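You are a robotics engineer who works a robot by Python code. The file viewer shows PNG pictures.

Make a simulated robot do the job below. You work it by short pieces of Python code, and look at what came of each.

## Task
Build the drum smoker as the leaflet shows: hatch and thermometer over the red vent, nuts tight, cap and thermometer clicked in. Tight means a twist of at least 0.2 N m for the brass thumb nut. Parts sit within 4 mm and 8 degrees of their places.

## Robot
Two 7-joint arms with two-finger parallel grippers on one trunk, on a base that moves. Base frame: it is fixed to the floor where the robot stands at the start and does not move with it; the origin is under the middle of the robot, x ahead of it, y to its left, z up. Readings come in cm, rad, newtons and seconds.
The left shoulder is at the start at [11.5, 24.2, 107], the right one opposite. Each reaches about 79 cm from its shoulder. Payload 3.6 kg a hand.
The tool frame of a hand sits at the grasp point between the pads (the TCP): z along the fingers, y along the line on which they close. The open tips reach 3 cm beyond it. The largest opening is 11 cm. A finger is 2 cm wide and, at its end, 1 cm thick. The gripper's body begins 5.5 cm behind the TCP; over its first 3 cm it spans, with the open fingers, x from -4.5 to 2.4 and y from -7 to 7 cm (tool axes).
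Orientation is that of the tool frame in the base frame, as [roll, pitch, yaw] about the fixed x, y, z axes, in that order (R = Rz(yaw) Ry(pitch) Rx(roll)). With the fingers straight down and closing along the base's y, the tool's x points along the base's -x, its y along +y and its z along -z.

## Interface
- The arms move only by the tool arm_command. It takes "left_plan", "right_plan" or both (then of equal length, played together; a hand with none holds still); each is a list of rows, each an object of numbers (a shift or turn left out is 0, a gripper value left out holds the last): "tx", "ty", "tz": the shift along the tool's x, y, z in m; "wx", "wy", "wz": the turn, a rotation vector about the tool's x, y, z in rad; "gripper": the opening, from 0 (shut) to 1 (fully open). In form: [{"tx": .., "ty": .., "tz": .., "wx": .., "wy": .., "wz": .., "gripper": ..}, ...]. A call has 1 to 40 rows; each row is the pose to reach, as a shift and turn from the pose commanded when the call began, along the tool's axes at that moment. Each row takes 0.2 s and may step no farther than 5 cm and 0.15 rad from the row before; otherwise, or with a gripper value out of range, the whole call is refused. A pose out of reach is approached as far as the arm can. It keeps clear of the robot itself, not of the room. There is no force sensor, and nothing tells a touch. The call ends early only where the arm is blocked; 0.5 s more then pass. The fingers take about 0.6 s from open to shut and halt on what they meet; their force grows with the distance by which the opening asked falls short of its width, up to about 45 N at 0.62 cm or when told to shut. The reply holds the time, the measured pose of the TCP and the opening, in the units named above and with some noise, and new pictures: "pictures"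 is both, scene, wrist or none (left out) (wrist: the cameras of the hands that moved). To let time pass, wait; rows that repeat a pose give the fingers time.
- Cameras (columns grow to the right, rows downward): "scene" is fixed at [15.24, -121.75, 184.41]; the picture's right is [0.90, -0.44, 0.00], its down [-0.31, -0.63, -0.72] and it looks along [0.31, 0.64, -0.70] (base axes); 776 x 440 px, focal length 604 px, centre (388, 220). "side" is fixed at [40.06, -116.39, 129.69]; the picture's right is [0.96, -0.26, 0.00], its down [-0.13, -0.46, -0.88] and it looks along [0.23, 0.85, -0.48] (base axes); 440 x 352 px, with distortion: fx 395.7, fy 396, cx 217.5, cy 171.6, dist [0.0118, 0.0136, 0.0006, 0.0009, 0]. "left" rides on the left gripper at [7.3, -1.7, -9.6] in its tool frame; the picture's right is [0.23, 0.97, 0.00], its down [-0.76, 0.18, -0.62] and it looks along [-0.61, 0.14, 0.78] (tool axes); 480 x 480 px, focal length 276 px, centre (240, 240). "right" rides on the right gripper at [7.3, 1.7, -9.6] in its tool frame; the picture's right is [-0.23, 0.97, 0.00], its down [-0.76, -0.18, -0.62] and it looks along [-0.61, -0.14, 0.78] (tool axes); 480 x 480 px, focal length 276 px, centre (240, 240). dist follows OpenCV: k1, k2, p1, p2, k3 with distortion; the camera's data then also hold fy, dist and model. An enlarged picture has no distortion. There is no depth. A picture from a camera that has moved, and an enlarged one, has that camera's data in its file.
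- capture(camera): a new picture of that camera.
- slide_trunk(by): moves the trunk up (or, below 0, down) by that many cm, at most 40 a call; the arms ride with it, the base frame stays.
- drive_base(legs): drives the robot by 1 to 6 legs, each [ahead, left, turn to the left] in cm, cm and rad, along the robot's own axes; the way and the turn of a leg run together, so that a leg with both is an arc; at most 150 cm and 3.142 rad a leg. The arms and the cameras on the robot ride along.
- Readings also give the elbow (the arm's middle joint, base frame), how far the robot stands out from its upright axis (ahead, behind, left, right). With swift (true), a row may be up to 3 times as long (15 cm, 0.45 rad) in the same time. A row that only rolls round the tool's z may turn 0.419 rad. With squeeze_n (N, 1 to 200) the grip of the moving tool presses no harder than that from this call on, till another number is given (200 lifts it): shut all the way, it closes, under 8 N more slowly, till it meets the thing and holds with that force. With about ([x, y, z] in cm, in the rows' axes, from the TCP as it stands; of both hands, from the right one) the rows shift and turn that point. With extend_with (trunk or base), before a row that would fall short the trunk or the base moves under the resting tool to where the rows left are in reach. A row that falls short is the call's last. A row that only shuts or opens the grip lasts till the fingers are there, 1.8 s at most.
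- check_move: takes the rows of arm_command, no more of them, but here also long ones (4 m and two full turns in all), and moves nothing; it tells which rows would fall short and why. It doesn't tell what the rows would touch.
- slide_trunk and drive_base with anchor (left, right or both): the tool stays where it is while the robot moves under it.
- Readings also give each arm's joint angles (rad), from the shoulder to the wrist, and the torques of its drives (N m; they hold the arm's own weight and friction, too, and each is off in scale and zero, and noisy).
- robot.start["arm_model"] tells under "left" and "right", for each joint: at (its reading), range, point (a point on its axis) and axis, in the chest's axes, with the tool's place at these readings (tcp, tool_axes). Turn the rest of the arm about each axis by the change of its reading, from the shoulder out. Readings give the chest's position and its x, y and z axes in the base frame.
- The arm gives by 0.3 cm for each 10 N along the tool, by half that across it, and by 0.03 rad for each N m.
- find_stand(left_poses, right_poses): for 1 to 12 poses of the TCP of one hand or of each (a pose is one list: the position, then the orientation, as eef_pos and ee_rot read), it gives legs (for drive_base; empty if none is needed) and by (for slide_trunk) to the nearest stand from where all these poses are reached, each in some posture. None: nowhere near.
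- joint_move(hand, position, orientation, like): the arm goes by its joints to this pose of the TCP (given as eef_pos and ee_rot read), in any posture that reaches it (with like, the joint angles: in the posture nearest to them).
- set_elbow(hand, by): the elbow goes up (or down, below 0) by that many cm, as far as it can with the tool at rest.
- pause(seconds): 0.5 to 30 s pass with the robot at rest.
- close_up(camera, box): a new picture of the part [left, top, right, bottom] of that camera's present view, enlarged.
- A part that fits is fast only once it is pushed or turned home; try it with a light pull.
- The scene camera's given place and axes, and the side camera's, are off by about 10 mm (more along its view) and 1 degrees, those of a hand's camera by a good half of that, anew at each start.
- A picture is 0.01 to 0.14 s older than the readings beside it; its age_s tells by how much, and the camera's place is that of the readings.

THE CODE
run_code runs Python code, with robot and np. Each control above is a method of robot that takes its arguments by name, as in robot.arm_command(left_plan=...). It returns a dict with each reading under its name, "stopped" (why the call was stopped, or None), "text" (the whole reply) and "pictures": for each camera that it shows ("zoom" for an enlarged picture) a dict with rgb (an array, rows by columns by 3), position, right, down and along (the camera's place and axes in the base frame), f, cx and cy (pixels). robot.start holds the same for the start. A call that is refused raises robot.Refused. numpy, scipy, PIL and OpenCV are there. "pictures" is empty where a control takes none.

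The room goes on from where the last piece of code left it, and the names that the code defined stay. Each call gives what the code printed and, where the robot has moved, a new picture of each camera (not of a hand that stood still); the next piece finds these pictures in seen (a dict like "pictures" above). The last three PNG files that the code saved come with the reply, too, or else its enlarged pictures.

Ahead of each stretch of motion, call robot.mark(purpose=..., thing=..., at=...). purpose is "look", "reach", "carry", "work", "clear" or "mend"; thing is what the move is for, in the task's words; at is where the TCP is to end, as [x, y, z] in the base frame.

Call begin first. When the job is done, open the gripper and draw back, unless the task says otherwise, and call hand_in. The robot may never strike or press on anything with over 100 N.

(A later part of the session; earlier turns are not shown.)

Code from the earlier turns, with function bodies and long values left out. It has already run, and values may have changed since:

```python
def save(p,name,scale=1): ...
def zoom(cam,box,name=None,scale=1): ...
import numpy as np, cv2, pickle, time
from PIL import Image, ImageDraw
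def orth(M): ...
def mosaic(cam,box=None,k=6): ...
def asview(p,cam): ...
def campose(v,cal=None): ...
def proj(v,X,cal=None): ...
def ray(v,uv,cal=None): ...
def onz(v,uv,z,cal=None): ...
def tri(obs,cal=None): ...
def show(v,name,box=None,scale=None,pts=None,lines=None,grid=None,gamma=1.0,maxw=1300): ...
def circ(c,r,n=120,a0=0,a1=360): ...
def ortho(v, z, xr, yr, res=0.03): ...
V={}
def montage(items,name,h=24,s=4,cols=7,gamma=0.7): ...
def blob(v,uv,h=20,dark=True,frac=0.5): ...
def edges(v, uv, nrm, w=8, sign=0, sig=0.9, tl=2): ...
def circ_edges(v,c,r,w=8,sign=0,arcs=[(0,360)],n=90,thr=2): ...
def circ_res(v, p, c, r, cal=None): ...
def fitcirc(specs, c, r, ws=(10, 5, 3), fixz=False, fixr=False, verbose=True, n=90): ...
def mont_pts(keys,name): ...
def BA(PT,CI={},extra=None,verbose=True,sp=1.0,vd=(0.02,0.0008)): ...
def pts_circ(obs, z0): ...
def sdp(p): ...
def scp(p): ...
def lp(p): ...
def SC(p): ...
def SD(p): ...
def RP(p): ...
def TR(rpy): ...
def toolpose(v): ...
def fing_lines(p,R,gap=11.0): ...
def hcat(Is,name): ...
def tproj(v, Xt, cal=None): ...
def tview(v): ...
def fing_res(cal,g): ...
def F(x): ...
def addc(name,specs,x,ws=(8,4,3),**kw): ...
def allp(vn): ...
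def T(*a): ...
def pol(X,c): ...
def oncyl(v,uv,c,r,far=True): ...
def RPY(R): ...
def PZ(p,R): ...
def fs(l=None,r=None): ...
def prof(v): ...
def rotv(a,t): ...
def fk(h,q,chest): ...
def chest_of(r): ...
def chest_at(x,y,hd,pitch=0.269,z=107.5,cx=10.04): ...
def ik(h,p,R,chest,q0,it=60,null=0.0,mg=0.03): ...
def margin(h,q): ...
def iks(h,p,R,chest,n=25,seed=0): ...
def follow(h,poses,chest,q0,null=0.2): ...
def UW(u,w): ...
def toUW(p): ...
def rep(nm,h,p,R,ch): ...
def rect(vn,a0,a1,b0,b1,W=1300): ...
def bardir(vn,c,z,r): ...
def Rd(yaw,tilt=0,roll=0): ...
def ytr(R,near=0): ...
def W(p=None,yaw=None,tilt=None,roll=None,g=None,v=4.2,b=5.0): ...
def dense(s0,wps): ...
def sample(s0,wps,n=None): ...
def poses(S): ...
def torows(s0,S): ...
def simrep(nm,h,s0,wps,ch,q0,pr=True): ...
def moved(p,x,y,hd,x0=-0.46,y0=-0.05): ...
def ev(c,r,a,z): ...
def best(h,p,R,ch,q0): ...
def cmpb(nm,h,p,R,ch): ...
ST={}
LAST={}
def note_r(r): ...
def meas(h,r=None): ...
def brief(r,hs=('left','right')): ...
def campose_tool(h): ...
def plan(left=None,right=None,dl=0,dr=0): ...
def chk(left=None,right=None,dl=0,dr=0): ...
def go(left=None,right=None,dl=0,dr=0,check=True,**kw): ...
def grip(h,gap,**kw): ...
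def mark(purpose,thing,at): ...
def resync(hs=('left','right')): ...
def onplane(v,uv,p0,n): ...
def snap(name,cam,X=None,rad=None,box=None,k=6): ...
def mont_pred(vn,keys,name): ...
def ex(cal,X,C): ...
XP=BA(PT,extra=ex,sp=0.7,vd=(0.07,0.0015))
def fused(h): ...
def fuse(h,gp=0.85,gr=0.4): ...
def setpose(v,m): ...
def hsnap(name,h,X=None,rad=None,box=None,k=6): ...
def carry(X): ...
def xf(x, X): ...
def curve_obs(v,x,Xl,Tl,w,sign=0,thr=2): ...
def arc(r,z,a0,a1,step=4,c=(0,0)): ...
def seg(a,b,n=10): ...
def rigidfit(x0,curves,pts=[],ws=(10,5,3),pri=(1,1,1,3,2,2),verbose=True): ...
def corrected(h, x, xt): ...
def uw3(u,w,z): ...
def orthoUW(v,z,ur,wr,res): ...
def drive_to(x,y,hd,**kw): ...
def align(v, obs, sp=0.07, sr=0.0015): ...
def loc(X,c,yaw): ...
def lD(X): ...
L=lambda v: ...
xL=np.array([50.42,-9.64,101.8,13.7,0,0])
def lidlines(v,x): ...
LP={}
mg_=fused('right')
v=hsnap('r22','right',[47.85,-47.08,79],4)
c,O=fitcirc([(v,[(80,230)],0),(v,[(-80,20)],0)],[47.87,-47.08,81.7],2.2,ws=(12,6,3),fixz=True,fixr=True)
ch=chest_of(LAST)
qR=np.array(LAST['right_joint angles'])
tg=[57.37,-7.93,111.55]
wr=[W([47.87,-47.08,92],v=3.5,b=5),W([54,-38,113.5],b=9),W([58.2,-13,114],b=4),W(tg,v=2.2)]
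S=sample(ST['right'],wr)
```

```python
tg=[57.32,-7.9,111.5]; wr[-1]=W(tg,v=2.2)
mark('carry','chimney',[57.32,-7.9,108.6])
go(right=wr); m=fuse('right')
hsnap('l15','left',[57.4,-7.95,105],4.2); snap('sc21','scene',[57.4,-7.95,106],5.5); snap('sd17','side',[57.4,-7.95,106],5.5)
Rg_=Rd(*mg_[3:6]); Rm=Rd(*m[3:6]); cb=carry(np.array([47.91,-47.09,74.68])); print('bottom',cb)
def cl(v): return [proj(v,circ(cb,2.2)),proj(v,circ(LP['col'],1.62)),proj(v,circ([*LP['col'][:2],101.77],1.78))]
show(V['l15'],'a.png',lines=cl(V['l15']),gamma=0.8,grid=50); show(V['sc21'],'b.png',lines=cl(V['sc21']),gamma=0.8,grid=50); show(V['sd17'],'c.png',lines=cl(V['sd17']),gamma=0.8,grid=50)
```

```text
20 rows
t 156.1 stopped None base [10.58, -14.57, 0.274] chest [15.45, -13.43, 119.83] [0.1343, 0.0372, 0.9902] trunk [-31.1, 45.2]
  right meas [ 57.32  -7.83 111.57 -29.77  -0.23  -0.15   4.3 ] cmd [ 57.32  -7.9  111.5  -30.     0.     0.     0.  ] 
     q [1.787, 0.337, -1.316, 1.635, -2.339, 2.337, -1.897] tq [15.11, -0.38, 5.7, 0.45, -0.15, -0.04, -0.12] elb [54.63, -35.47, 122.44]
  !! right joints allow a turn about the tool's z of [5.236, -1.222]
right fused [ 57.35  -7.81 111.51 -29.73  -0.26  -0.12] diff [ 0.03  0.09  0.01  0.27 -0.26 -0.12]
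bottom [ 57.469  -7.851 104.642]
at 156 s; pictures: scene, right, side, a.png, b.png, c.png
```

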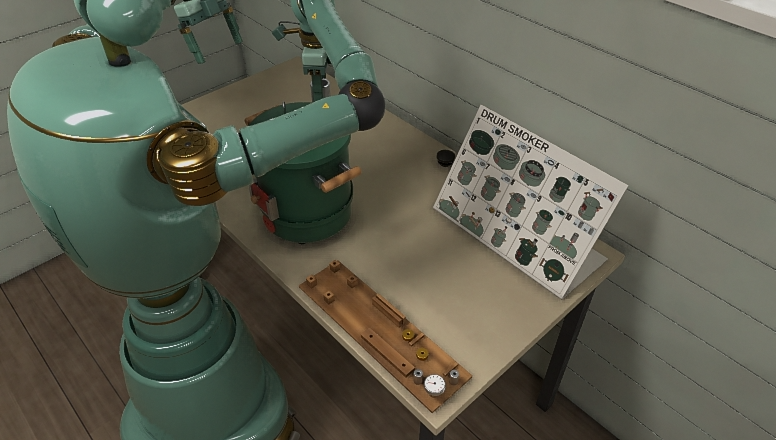

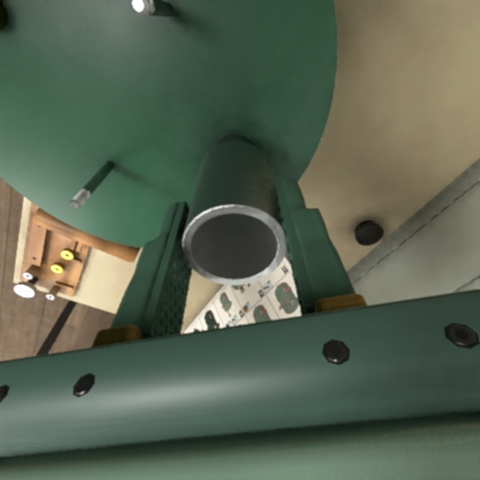

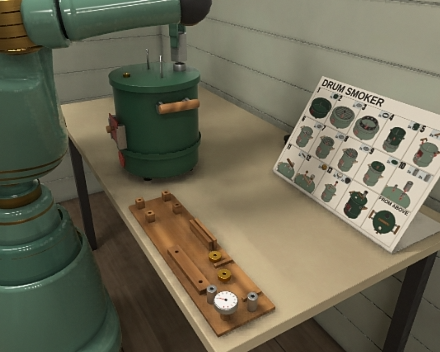

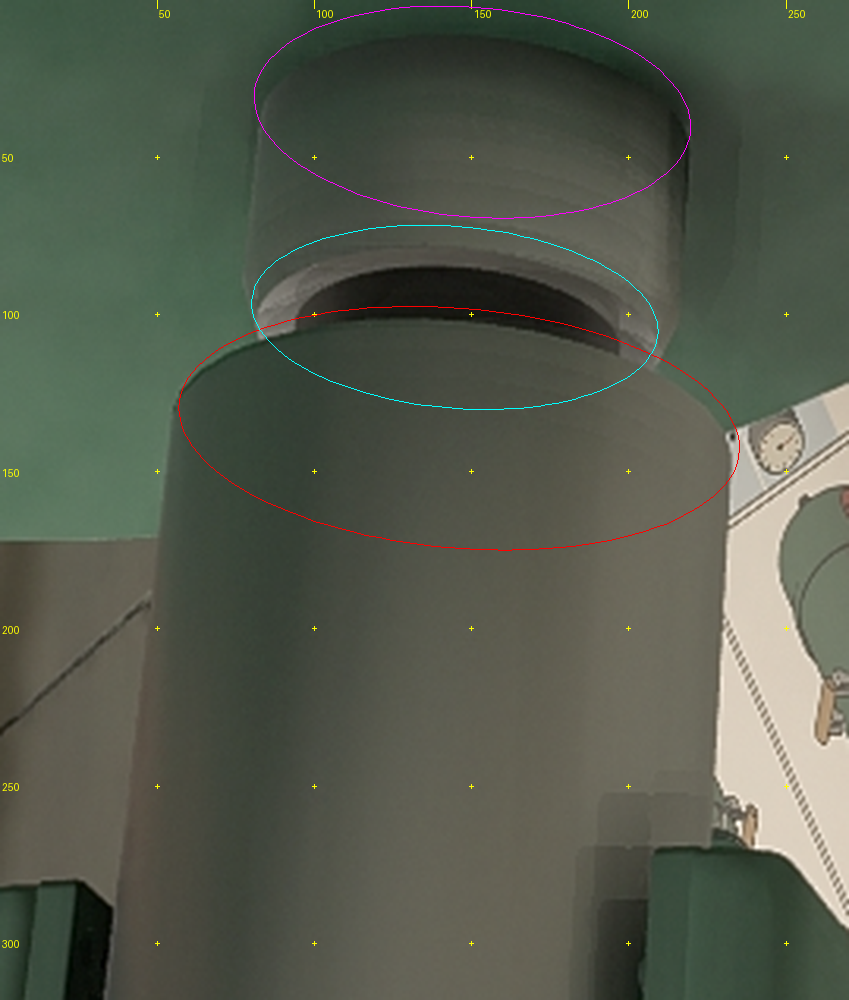

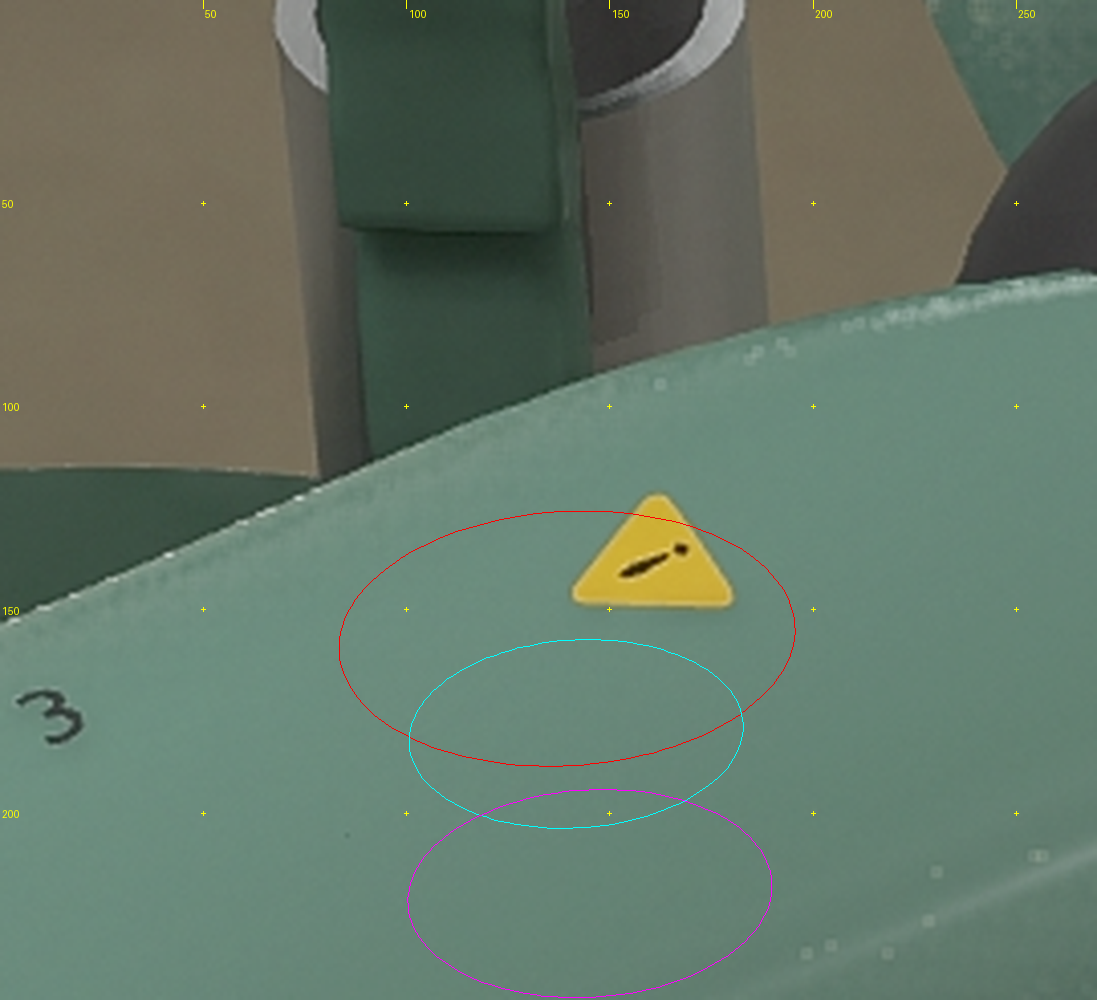

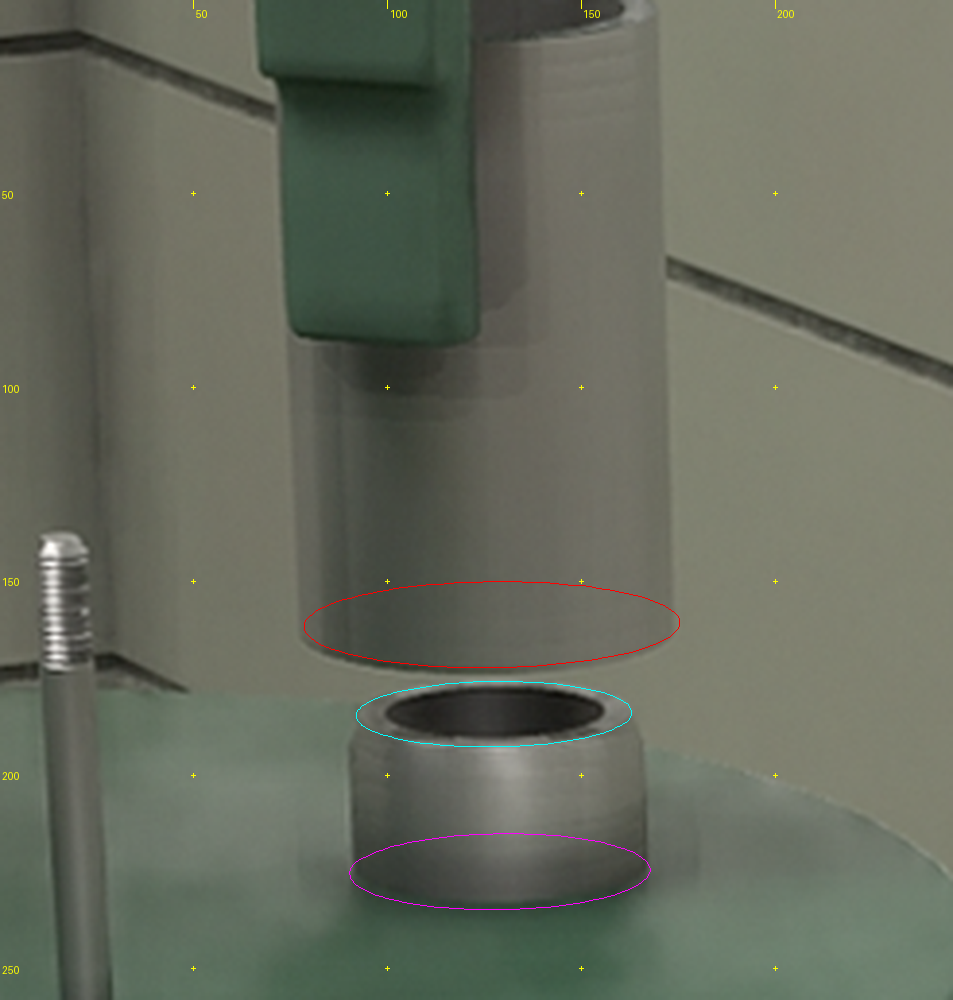

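```python
hsnap('r23cap','right',[94.35,-6.46,76],5)
hsnap('r23','right',box=[55,0,175,220])
tg=ST['right'][:3]+[0.02,-0.07,0]; tg[2]=108.42
go(right=[W([tg[0],tg[1],110.7],v=1.0,b=0.5),W(tg,v=0.6)])
m=fused('right'); print(m)
hsnap('l16','left',[57.4,-7.95,104.5],4.2); snap('sd18','side',[57.4,-7.95,105],5.5)
cb=np.array([57.43,-7.96,101.77])
def cl(v): return [proj(v,circ(cb,2.2)),proj(v,circ(cb+[0,0,7],2.2))]
hcat_=[show(V['l16'],None,lines=cl(V['l16']),gamma=0.8,grid=50,scale=2.2),show(V['sd18'],None,lines=cl(V['sd18']),gamma=0.8,grid=50,scale=2.7)]
def hc(ims,name):
    I=Image.new('RGB',(sum(i.width for i in ims),max(i.height for i in ims))); x=0
    for i in ims: I.paste(i,(x,0)); x+=i.width
    I.save(name)
hc(hcat_,'a.png'); show(V['r23cap'],'b.png',gamma=0.6,grid=50)
```

```text
6 rows
t 157.5 stopped None base [10.58, -14.57, 0.274] chest [15.34, -13.46, 119.88] [0.1323, 0.0368, 0.9905] trunk [-31.1, 45.2]
  right meas [ 57.17  -7.86 108.65 -29.77  -0.11  -0.09   4.3 ] cmd [ 57.36  -7.9  108.42 -29.89  -0.1   -0.05   0.  ] 
     q [1.723, 0.351, -1.33, 1.669, -2.36, 2.281, -1.857] tq [13.09, -0.14, 4.18, 1.03, 0.17, 0.23, -0.03] elb [55.03, -35.82, 120.67]
  !! right joints allow a turn about the tool's z of [5.061, -1.222]
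[ 57.198  -7.862 108.676 -29.736  -0.085  -0.043]
at 157 s; pictures: scene, right, side, a.png, b.png
```

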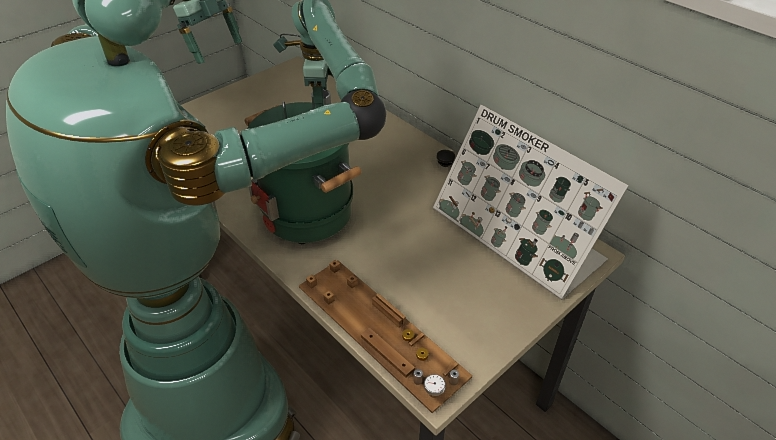

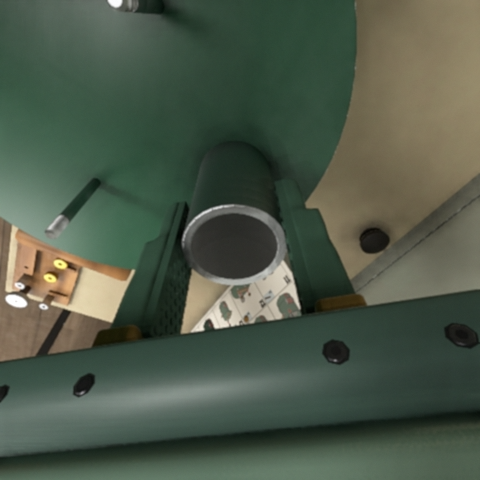

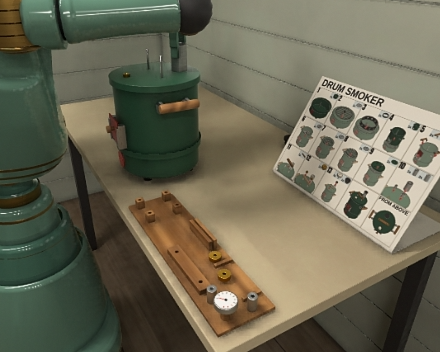

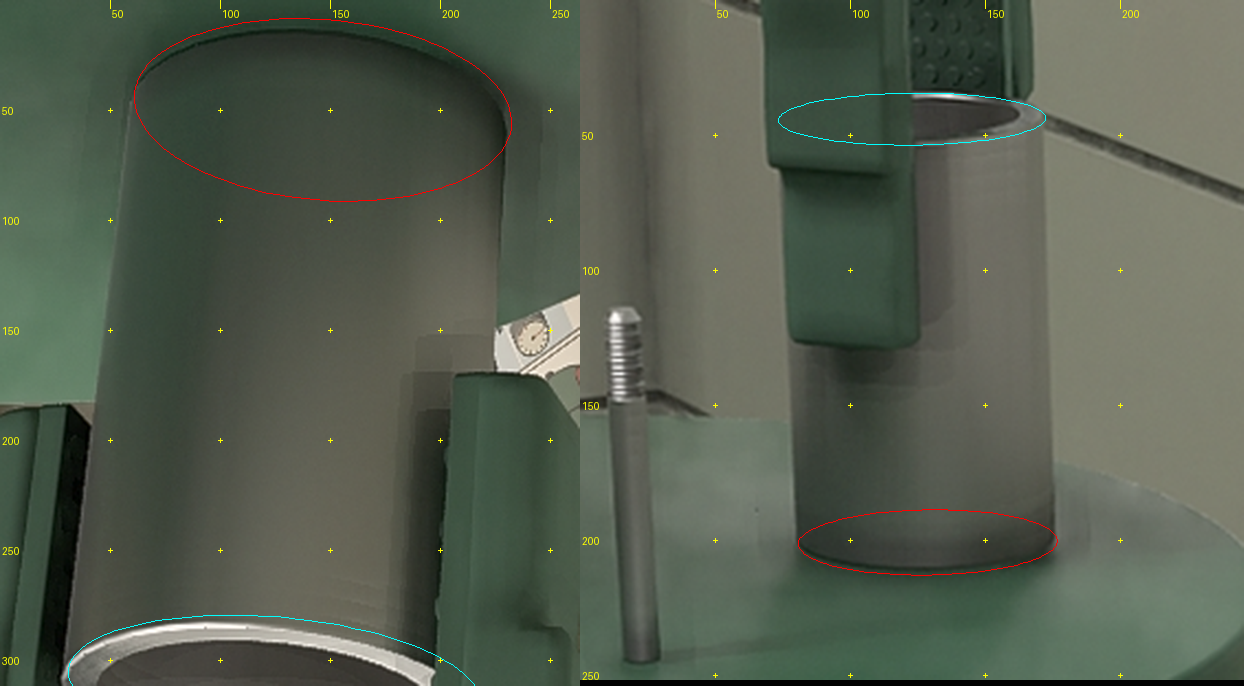

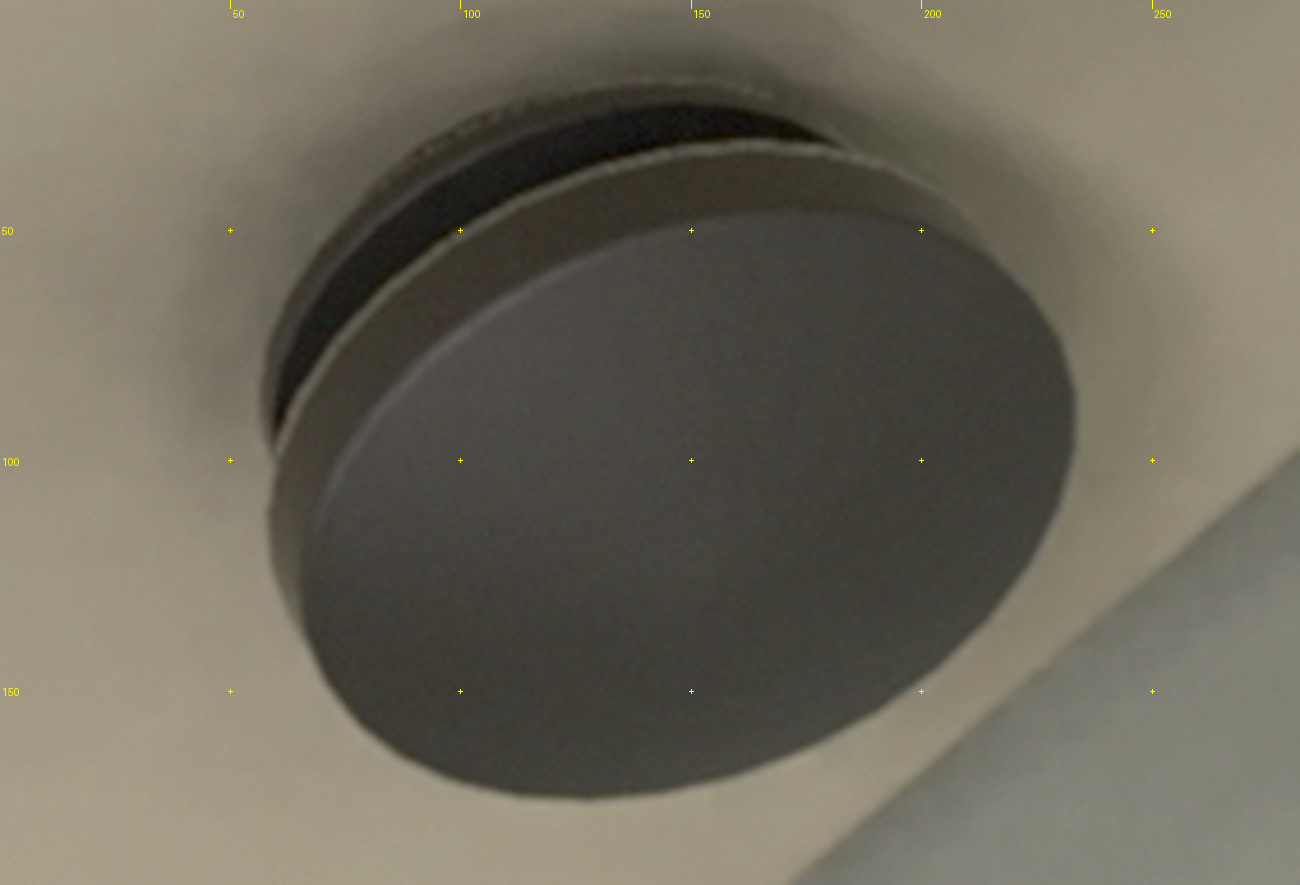

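```python
snap('sd19','side',box=[160,235,275,340]); snap('sc22','scene',box=[350,310,480,415])
show(V['sd19'],'a.png',gamma=0.8,grid=50); show(V['sc22'],'b.png',gamma=0.8,grid=50)
ch=chest_of(LAST); qR=np.array(LAST['right_joint angles'])
s0=ST['right'].copy(); s0[6]=6.0
for nm,yw in [('sp1',-70.6),('sp2',-30),('sp2',-15),('sp2',-150),('sp2',-173),('thermo',-30),('thermo',-70),('nut1',-70),('nut2',-70),('nut2',-20)]:
    p=XP[nm]
    wr=[W([s0[0],s0[1],114.5],v=3,b=2.5),W([57,-38,113],b=9),W([p[0],p[1],88],yw,0,0,g=3.2,b=4),W([p[0],p[1],79],v=2.5)]
    simrep(nm+str(yw),'right',s0,wr,ch,qR)
```

```text
sp1-70.6 right n 25 err 0.00 minmg [0.75 0.7  0.54 0.37 0.59 0.65 0.69] qend [ 1.3   1.65 -1.96  1.56 -1.76  0.9  -1.99] elb [ 32. -66. 119.]
sp2-30 right n 25 err 0.32 minmg [0.74 0.76 0.44 0.42 0.59 0.65 0.03] qend [ 1.23  1.47 -1.85  1.2  -1.57  1.   -2.97] elb [ 37. -65. 116.]
sp2-15 right n 25 err 14.06 minmg [0.38 0.51 0.74 0.42 0.59 0.65 0.03] qend [-0.77  1.89 -0.23  1.27 -1.19  0.59 -2.97] elb [ 40. -63. 123.]
sp2-150 right n 31 err 0.00 minmg [0.74 0.76 0.69 0.43 0.59 0.65 0.8 ] qend [ 1.2   1.46 -1.81  1.18 -1.56  1.01 -0.9 ] elb [ 37. -64. 116.]
sp2-173 right n 33 err 0.00 minmg [0.74 0.76 0.72 0.43 0.59 0.65 0.8 ] qend [ 1.19  1.46 -1.8   1.18 -1.57  1.01 -0.5 ] elb [ 37. -65. 116.]
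thermo-30 right n 26 err 0.00 minmg [0.74 0.73 0.65 0.4  0.59 0.66 0.05] qend [ 1.19  1.6  -1.87  1.36 -1.57  0.91 -2.93] elb [ 33. -66. 118.]
thermo-70 right n 26 err 0.00 minmg [0.74 0.72 0.55 0.4  0.59 0.66 0.64] qend [ 1.27  1.6  -1.95  1.36 -1.58  0.91 -2.23] elb [ 33. -66. 118.]
nut1-70 right n 23 err 0.00 minmg [0.77 0.76 0.64 0.37 0.59 0.65 0.78] qend [ 1.27  1.51 -1.85  1.74 -2.02  1.02 -1.63] elb [ 36. -65. 117.]
nut2-70 right n 24 err 0.00 minmg [0.76 0.76 0.62 0.4  0.59 0.65 0.73] qend [ 1.28  1.55 -1.88  1.58 -1.85  0.97 -1.86] elb [ 35. -65. 117.]
nut2-20 right n 24 err 0.00 minmg [0.75 0.76 0.67 0.4  0.59 0.65 0.18] qend [ 1.24  1.55 -1.84  1.58 -1.86  0.98 -2.73] elb [ 35. -65. 117.]
at 157 s; pictures: a.png, b.png
```

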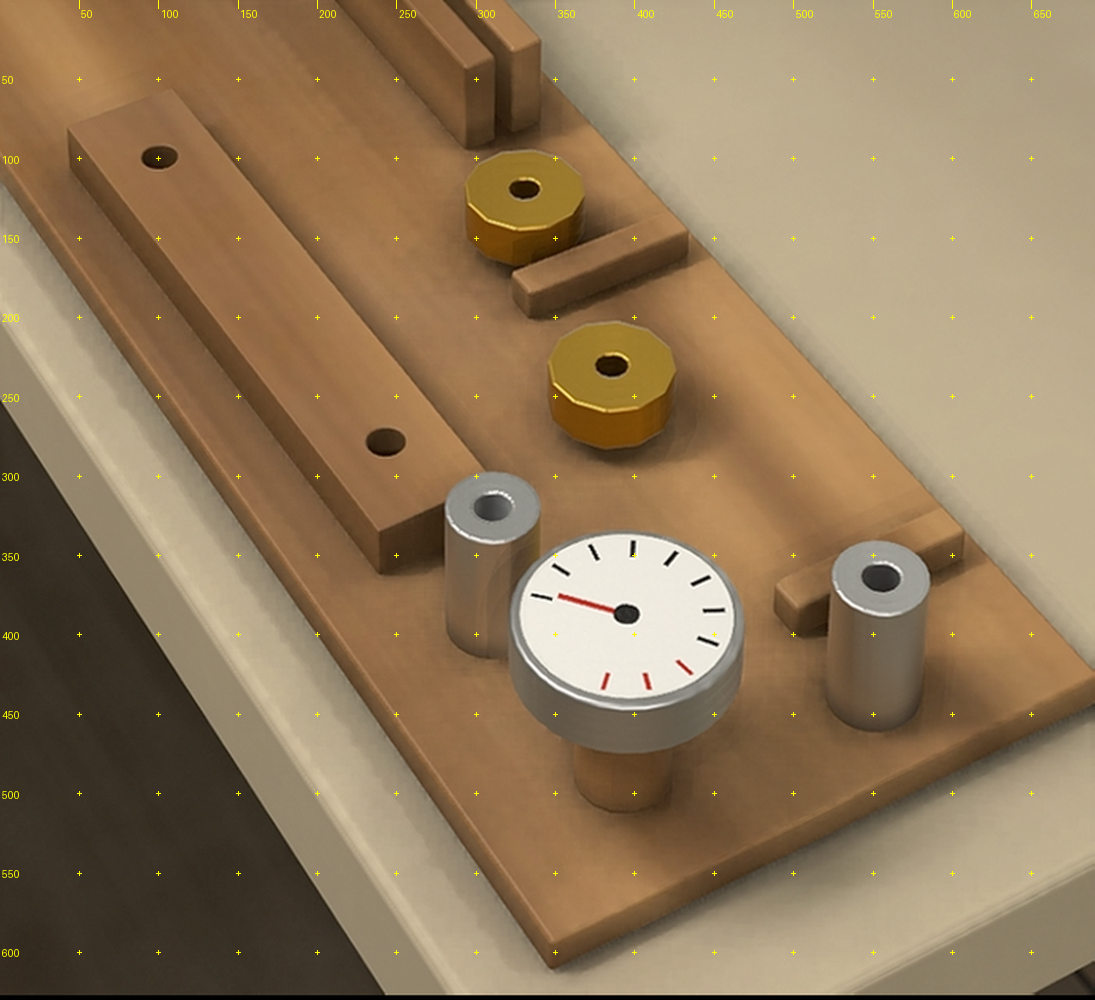

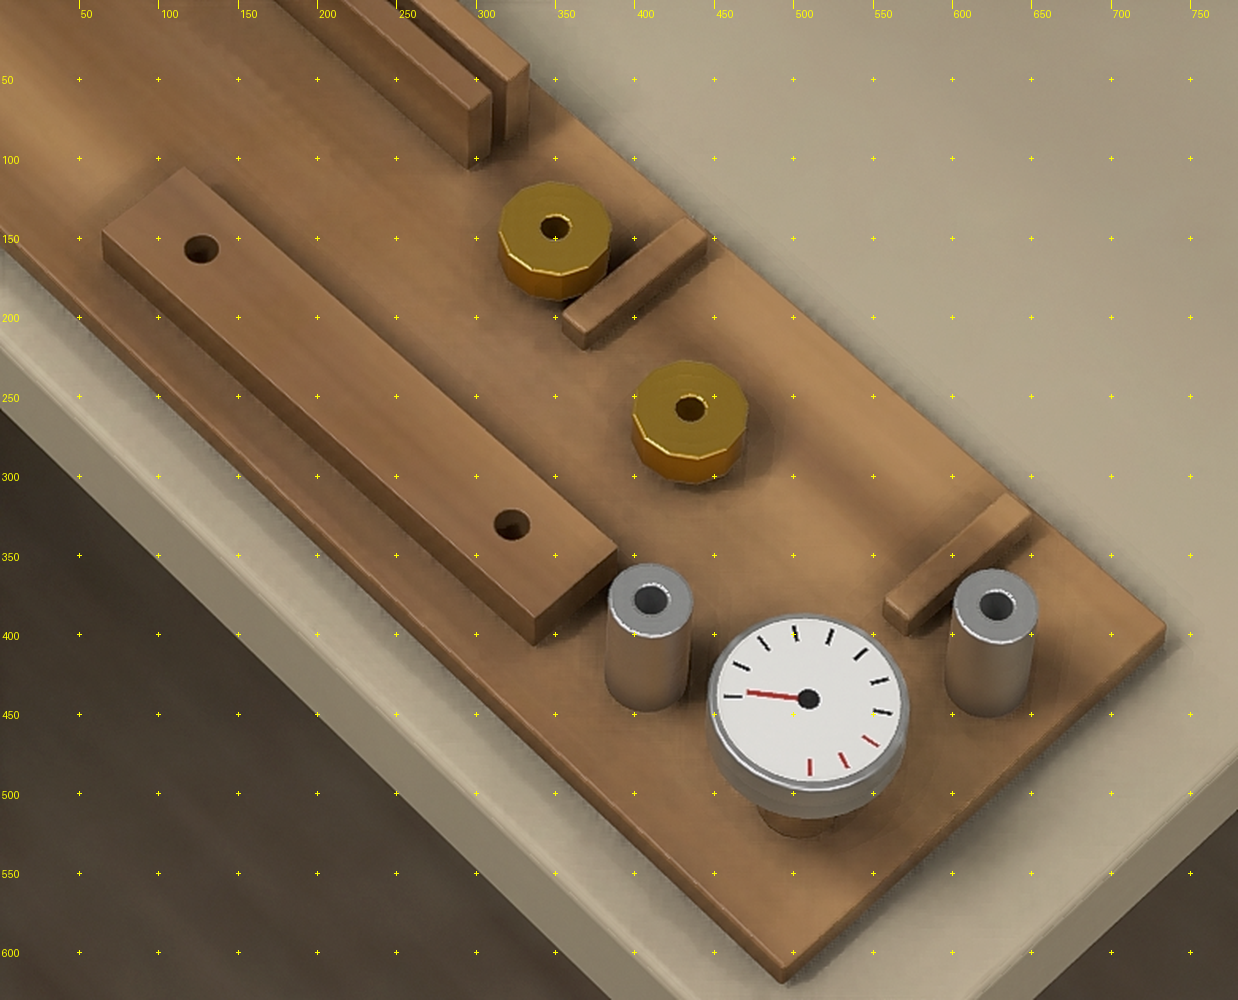

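```python
for k in ['sp1','sp2','nut1','nut2','thermo','bar1','bar2']:
    a=blob(V['sd19'],proj(V['sd19'],XP[k]),h=22); b=blob(V['sc22'],proj(V['sc22'],XP[k]),h=22)
    print(k,XP[k],onz(V['sd19'],a,XP[k][2])-XP[k],onz(V['sc22'],b,XP[k][2])-XP[k])
s0=ST['right'].copy(); s0[6]=6.0
p=XP['sp1']; tg=[p[0],p[1],79.0]
wr=[W([s0[0],s0[1],115.5],v=3,b=2.5),W([56,-39,113],b=9),W([p[0],p[1],87],-70.6,0,0,g=3.3,b=4),W(tg,v=2.2)]
S=sample(s0,wr); print(np.round(S[:,[0,1,2,3,6]],1))
mark('clear','chimney',[s0[0],s0[1],115.5])
grip('right',6.0)
mark('reach','spacer',tg)
go(right=wr); m=fuse('right')
v=hsnap('r24','right',[p[0],p[1],77],3.2)
show(v,'a.png',lines=[proj(v,circ(p,0.9)),proj(v,circ(p,0.35)),proj(v,circ([p[0],p[1],74.68],0.9))],grid=100)
```

```text
sp1 [ 52.226 -66.198  77.718] [-0.034  0.048  0.   ] [-0.014  0.036  0.   ]
sp2 [ 58.702 -69.646  77.718] [-0.02   0.056  0.   ] [-0.016  0.045  0.   ]
nut1 [ 55.476 -55.955  76.223] [-0.015  0.038  0.   ] [-0.026  0.026  0.   ]
nut2 [ 55.852 -61.564  76.219] [-0.02   0.031 -0.   ] [-0.017  0.024  0.   ]
thermo [ 53.668 -70.288  78.772] [-0.016  0.05   0.   ] [-0.024  0.052  0.   ]
bar1 [ 48.146 -52.682  75.917] [-0.013  0.058  0.   ] [-0.031  0.056  0.   ]
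bar2 [ 51.04  -62.253  75.918] [-0.008  0.06   0.   ] [-0.022  0.062  0.   ]
[[ 57.4  -7.9 109.  -29.9   6. ]
 [ 57.4  -7.9 110.6 -29.9   6. ]
 [ 57.4  -7.9 113.2 -29.9   6. ]
 [ 57.3  -9.5 115.3 -29.9   6. ]
 [ 57.2 -12.6 115.1 -29.9   6. ]
 [ 57.  -16.6 114.8 -29.9   6. ]
 [ 56.8 -20.7 114.5 -29.9   6. ]
 [ 56.6 -24.9 114.1 -29.9   6. ]
 [ 56.4 -29.  113.8 -29.9   6. ]
 [ 56.2 -33.1 113.3 -30.2   6. ]
 [ 56.  -37.1 112.2 -31.6   5.9]
 [ 55.7 -40.8 110.4 -34.1   5.7]
 [ 55.3 -44.2 108.  -37.8   5.5]
 [ 54.9 -47.2 105.2 -42.1   5.2]
 [ 54.4 -50.2 102.3 -46.6   4.9]
 [ 54.  -53.2  99.5 -51.1   4.6]
 [ 53.6 -56.1  96.6 -55.5   4.3]
 [ 53.2 -59.1  93.8 -60.    4. ]
 [ 52.8 -62.1  90.9 -64.5   3.7]
 [ 52.4 -64.7  88.1 -68.4   3.4]
 [ 52.3 -66.   85.2 -70.2   3.3]
 [ 52.2 -66.2  82.8 -70.6   3.3]
 [ 52.2 -66.2  80.8 -70.6   3.3]
 [ 52.2 -66.2  79.5 -70.6   3.3]
 [ 52.2 -66.2  79.  -70.6   3.3]]
t 158.1 stopped None base [10.58, -14.57, 0.274] chest [15.39, -13.45, 119.85] [0.1328, 0.0369, 0.9905] trunk [-31.1, 45.2]
  right meas [ 57.34  -7.93 108.35 -29.77  -0.11  -0.09   5.99] cmd [ 57.36  -7.9  108.42 -29.89  -0.1   -0.05   6.  ] 
     q [1.716, 0.353, -1.332, 1.672, -2.363, 2.276, -1.852] tq [15.97, 0.52, 6.27, 0.92, -0.13, 0.0, -0.08] elb [55.03, -36.23, 120.62]
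  !! right joints allow a turn about the tool's z of [5.061, -1.222]
25 rows
t 164.1 stopped None base [10.58, -14.57, 0.274] chest [15.5, -13.41, 119.59] [0.1343, 0.0371, 0.9902] trunk [-31.1, 45.2]
  right meas [ 52.3  -66.21  78.98 -70.34  -0.06  -0.03   3.34] cmd [ 52.23 -66.2   79.   -70.6    0.     0.     3.3 ] 
     q [1.525, 1.669, -2.154, 1.573, -1.796, 0.941, -2.004] tq [3.79, 3.05, 4.72, 0.49, -0.15, 0.08, -0.01] elb [31.32, -66.36, 118.22]
  !! right joints allow a turn about the tool's z of [4.887, -0.873]
right fused [ 52.26 -66.22  78.91 -70.32  -0.05  -0.12] diff [ 0.03 -0.02 -0.09  0.28 -0.05 -0.12]
at 164 s; pictures: scene, right, side, a.png
```

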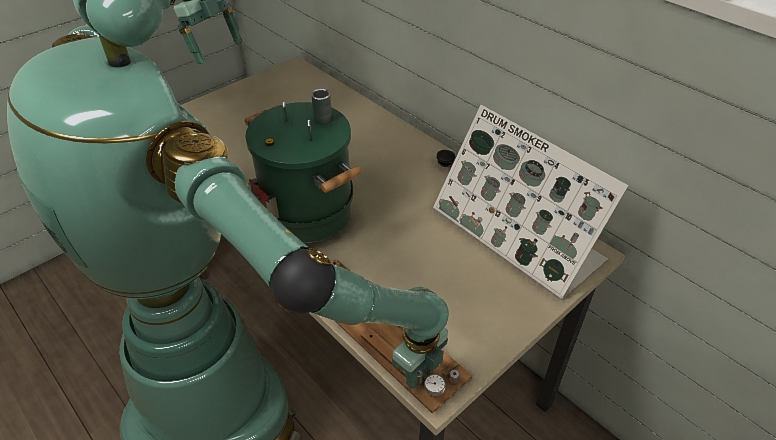

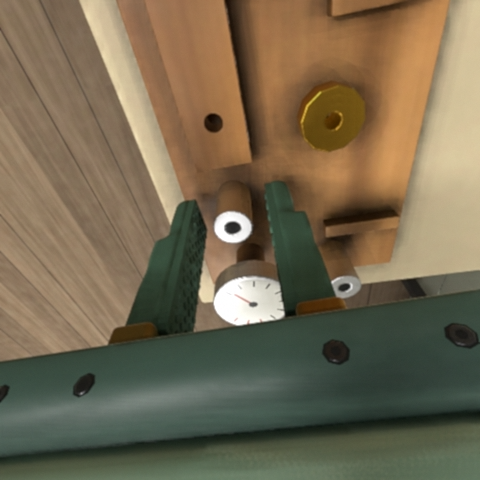

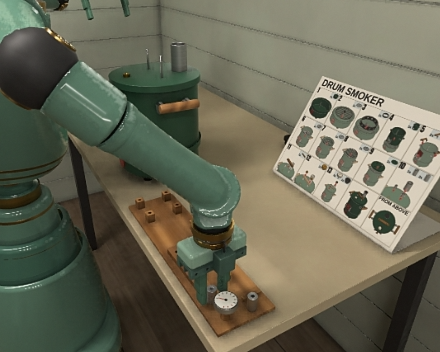

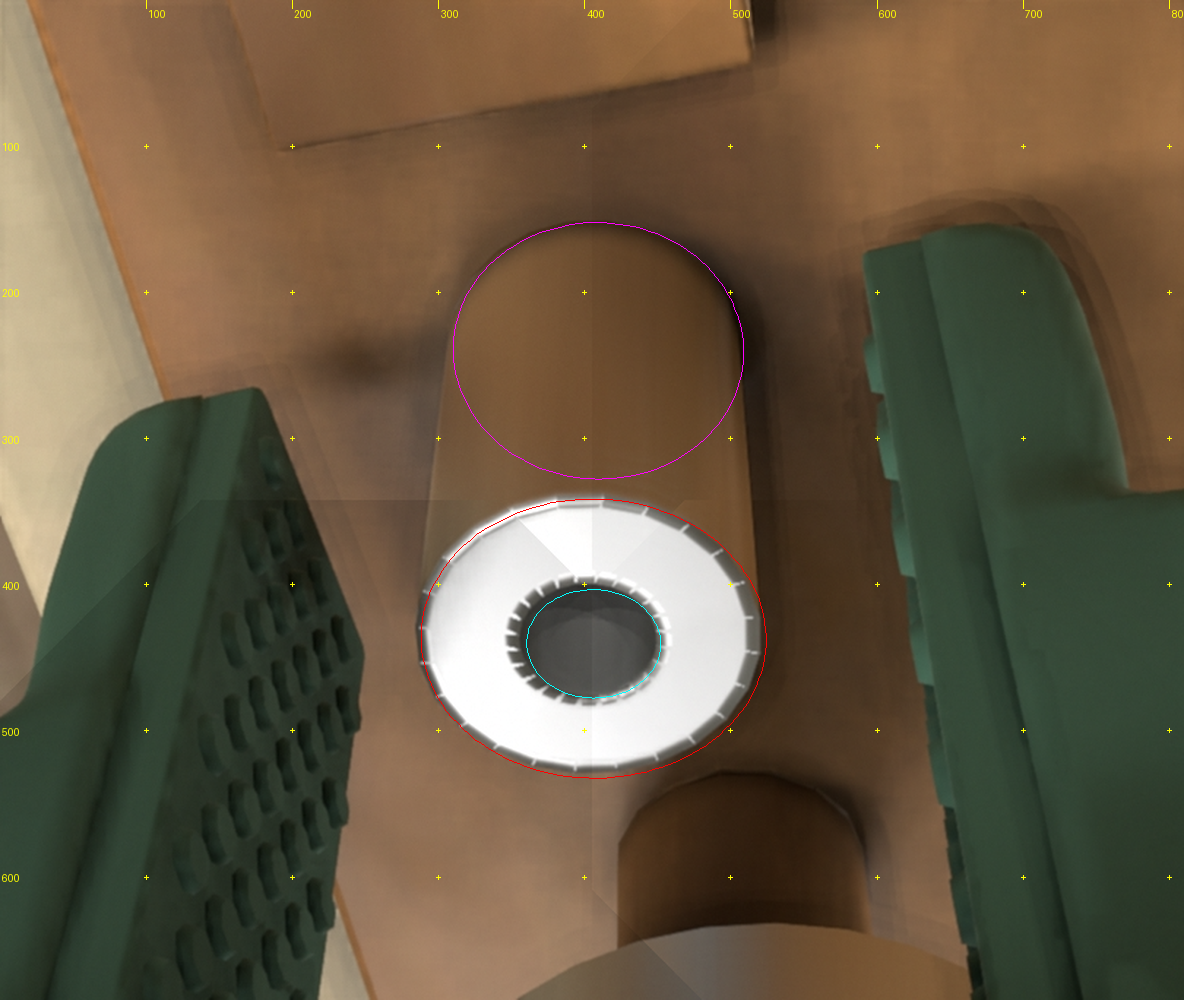

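```python
hsnap('r25','right',box=[170,60,400,335])
grip('right',0); mg_=fused('right')
v=hsnap('r26','right',[p[0],p[1],77],2.4)
c,O=fitcirc([(v,None,0)],p,0.9,ws=(14,8,4),fixz=True,fixr=True); sp_g=c[:3].copy(); print('offset',c[:3]-mg_[:3], 'tool',Rd(*v['tool'][3:6]).T@(c[:3]-v['tool'][:3]))
off=Rd(*v['tool'][3:6]).T@(np.array([c[0],c[1],74.68])-v['tool'][:3]); print('bottom in tool',off)
tg=np.array([49.22,-4.83,107.35+0.65])-Rd(-40)@off; print(tg)
s0=ST['right']
wr=[W([s0[0],s0[1],87],v=3,b=4),W([53,-37,115],-50,b=9),W([tg[0]+.5,tg[1]-3,115],-40,0,0,b=2.5),W(tg,v=1.8)]
S=sample(s0,wr); print(np.round(S[-12:,[0,1,2,3]],1))
mark('carry','spacer',[tg[0],tg[1],106.0])
go(right=wr); m=fuse('right')
def views(X,rad=2.6,nm='h'):
    hsnap(nm+'l','left',X,rad); snap(nm+'s','side',X,rad); hsnap(nm+'r','right',X,rad)
views([49.22,-4.83,107],3.0)
```

```text
t 164.6 stopped None base [10.58, -14.57, 0.274] chest [15.5, -13.42, 119.59] [0.1343, 0.037, 0.9902] trunk [-31.1, 45.2]
  right meas [ 52.28 -66.18  78.98 -70.34  -0.06  -0.15   1.65] cmd [ 52.25 -66.22  78.92 -70.49  -0.02  -0.05   0.  ] 
     q [1.524, 1.669, -2.152, 1.574, -1.798, 0.941, -2.002] tq [3.78, 2.59, 4.35, 0.12, -0.06, -0.07, -0.07] elb [31.32, -66.36, 118.22]
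  !! right joints allow a turn about the tool's z of [4.887, -0.873]
circle [ 52.195 -66.196  77.718   0.9  ] [(49, 1.07)]
offset [-0.042 -0.005 -1.197] tool [ 0.008 -0.038  1.197]
bottom in tool [ 0.005 -0.027  4.235]
[ 49.241  -4.812 112.235]
[[ 52.8 -38.5 112.5 -51.5]
 [ 52.6 -34.6 114.1 -49.5]
 [ 52.3 -30.6 114.9 -47.8]
 [ 51.8 -26.4 115.  -46.4]
 [ 51.4 -22.3 115.  -45. ]
 [ 50.9 -18.1 115.  -43.5]
 [ 50.4 -14.1 115.  -42.1]
 [ 50.1 -10.6 115.  -41. ]
 [ 49.7  -7.9 114.5 -40.2]
 [ 49.5  -6.1 113.5 -40. ]
 [ 49.3  -5.2 112.6 -40. ]
 [ 49.2  -4.8 112.2 -40. ]]
24 rows
t 170.0 stopped None base [10.58, -14.57, 0.274] chest [15.48, -13.49, 119.51] [0.1353, 0.0377, 0.9901] trunk [-31.1, 45.2]
  right meas [ 49.25  -4.67 112.28 -40.14   0.11  -0.15   1.65] cmd [ 49.24  -4.81 112.23 -40.     0.     0.     0.  ] 
     q [1.805, 0.22, -1.286, 1.784, -2.283, 2.344, -1.443] tq [14.47, 1.01, 6.32, 0.32, -0.12, -0.04, -0.08] elb [54.83, -32.06, 123.1]
  !! right joints allow a turn about the tool's z of [4.712, -1.745]
right fused [ 49.3   -4.71 112.18 -40.18   0.14  -0.1 ] diff [ 0.06  0.1  -0.05 -0.18  0.14 -0.1 ]
at 170 s; pictures: scene, right, side, 1153_zoom.png, 1155_zoom.png, 1156_zoom.png
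```

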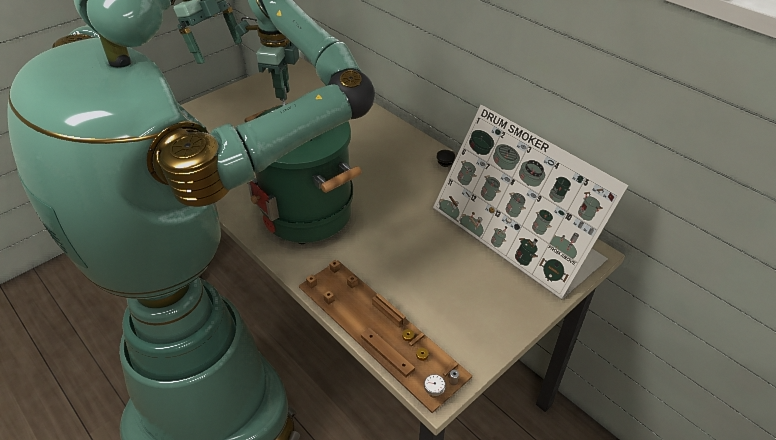

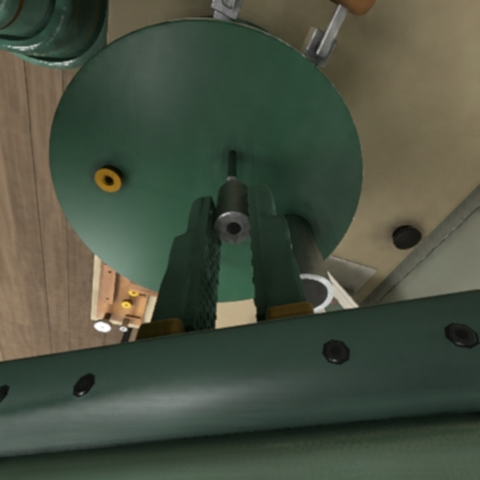

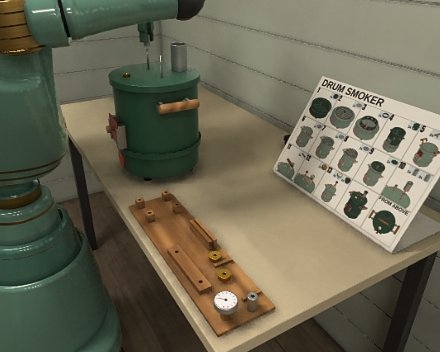

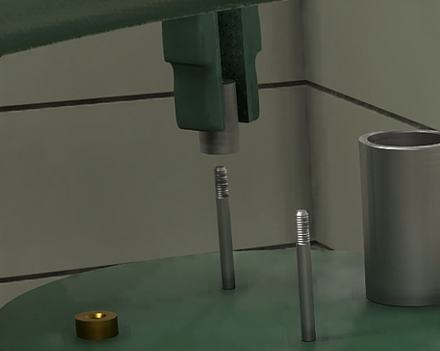

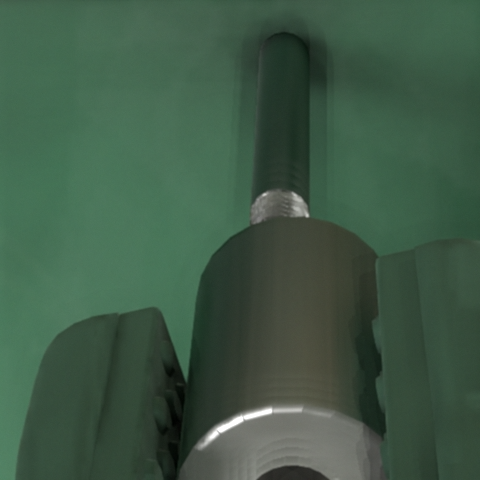

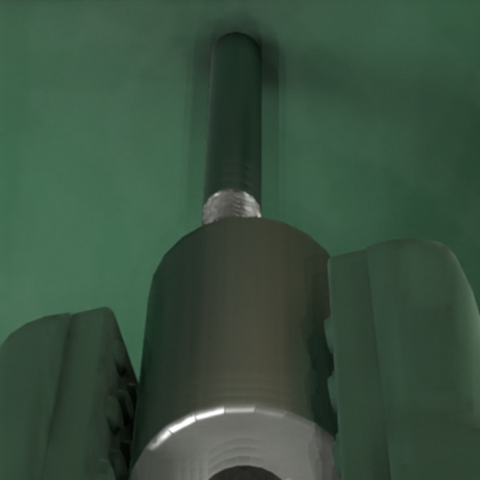

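```python
src='''
def sil(v,c,r,z0,z1,w=0.3,n=12,sides=(1,-1),thr=1.0):
    # lateral offset (cm) of a vertical cylinder from c, along e (horizontal, square to the view)
    P,_=campose(v); d=np.array([c[0]-P[0],c[1]-P[1],0.]); D=np.linalg.norm(d); d/=D; e=np.array([d[1],-d[0],0]); out={}; L=[]
    for sg in sides:
        s=r/D; o=sg*e*r*np.sqrt(1-s*s)-d*r*s
        X=np.array([[c[0],c[1],z] for z in np.linspace(z0,z1,n)])+o
        uv=proj(v,X); t=proj(v,X+[0,0,.01])-uv; t/=np.linalg.norm(t,axis=1)[:,None]; nr=np.stack([t[:,1],-t[:,0]],1)
        k=((proj(v,X+.01*e)-uv)*nr).sum(1)/.01; wp=max(3,int(abs(k).mean()*w))
        p,mm=edges(v,uv,nr,wp); ok=mm>thr
        if ok.sum()>=3:
            dd=(((p-uv)*nr).sum(1)/k)[ok]; out[sg]=(np.median(dd),np.median(abs(dd-np.median(dd)))); L+=list(p[ok])
    return e[:2],out,L
def offs(specs,cA,rA,zA,cB,rB,zB,w=0.3,name='a.png',sc=None):
    # offset of A (held) from B (fixed)
    A=[];b=[];ims=[]
    for sp in specs:
        vn=sp if isinstance(sp,str) else sp[0]; v=V[vn]; za,zb=(zA,zB) if isinstance(sp,str) else sp[1:3]
        eA,oA,LA=sil(v,cA,rA,*za,w=w); eB,oB,LB=sil(v,cB,rB,*zb,w=w)
        print(vn,'e',np.round(eA,2),'A',{k:np.round(x,3).tolist() for k,x in oA.items()},'B',{k:np.round(x,3).tolist() for k,x in oB.items()})
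        if len(oA)==2 and len(oB)==2:
            d=(oA[1][0]+oA[-1][0])/2-(oB[1][0]+oB[-1][0])/2+eA@(np.array(cA[:2])-cB[:2]); A.append(eA); b.append(d); print('   ->',round(d,3))
        ims.append(show(v,None,pts=LA+LB,gamma=0.8,scale=430/v['rgb'].shape[1]))
    hc(ims,name)
    if len(A)>=2:
        x=np.linalg.lstsq(np.array(A),np.array(b),rcond=None)[0]; print('offset',np.round(x,3),'res',np.round(np.array(A)@x-b,3)); return x
'''
exec(src); open('lib9.py','w').write(src)
cb=m[:3]+Rd(*m[3:6])@off; print(cb)
x=offs([('hl',(108.1,109),(105,107)),('hs',(108.15,108.9),(104.5,106.9)),('hr',(108.1,109.0),(102.2,105.5))],cb,0.9,None,[49.22,-4.83],0.3,None,w=0.25)
v=V['hr']; show(v,'b.png',lines=[proj(v,circ([49.22,-4.83,101.77],0.3)),proj(v,circ([49.22,-4.83,106.0],0.3)),proj(v,circ(cb,0.9)),proj(v,circ(cb+[0,0,3],0.9))],gamma=0.7,grid=50)
```

```text
[ 49.282  -4.743 107.947]
hl e [-0.86 -0.5 ] A {1: [-0.089, 0.001], -1: [-0.085, 0.002]} B {1: [-0.032, 0.001], -1: [-0.016, 0.002]}
   -> -0.161
hs e [ 1.   -0.09] A {1: [0.026, 0.008], -1: [0.074, 0.001]} B {1: [0.028, 0.011], -1: [0.053, 0.006]}
   -> 0.064
hr e [-0.82 -0.57] A {1: [-0.009, 0.001], -1: [0.184, 0.022]} B {1: [0.035, 0.006], -1: [0.06, 0.0]}
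   -> -0.061
offset [0.078 0.079] res [ 0.054  0.007 -0.048]
at 170 s; pictures: a.png, b.png
```

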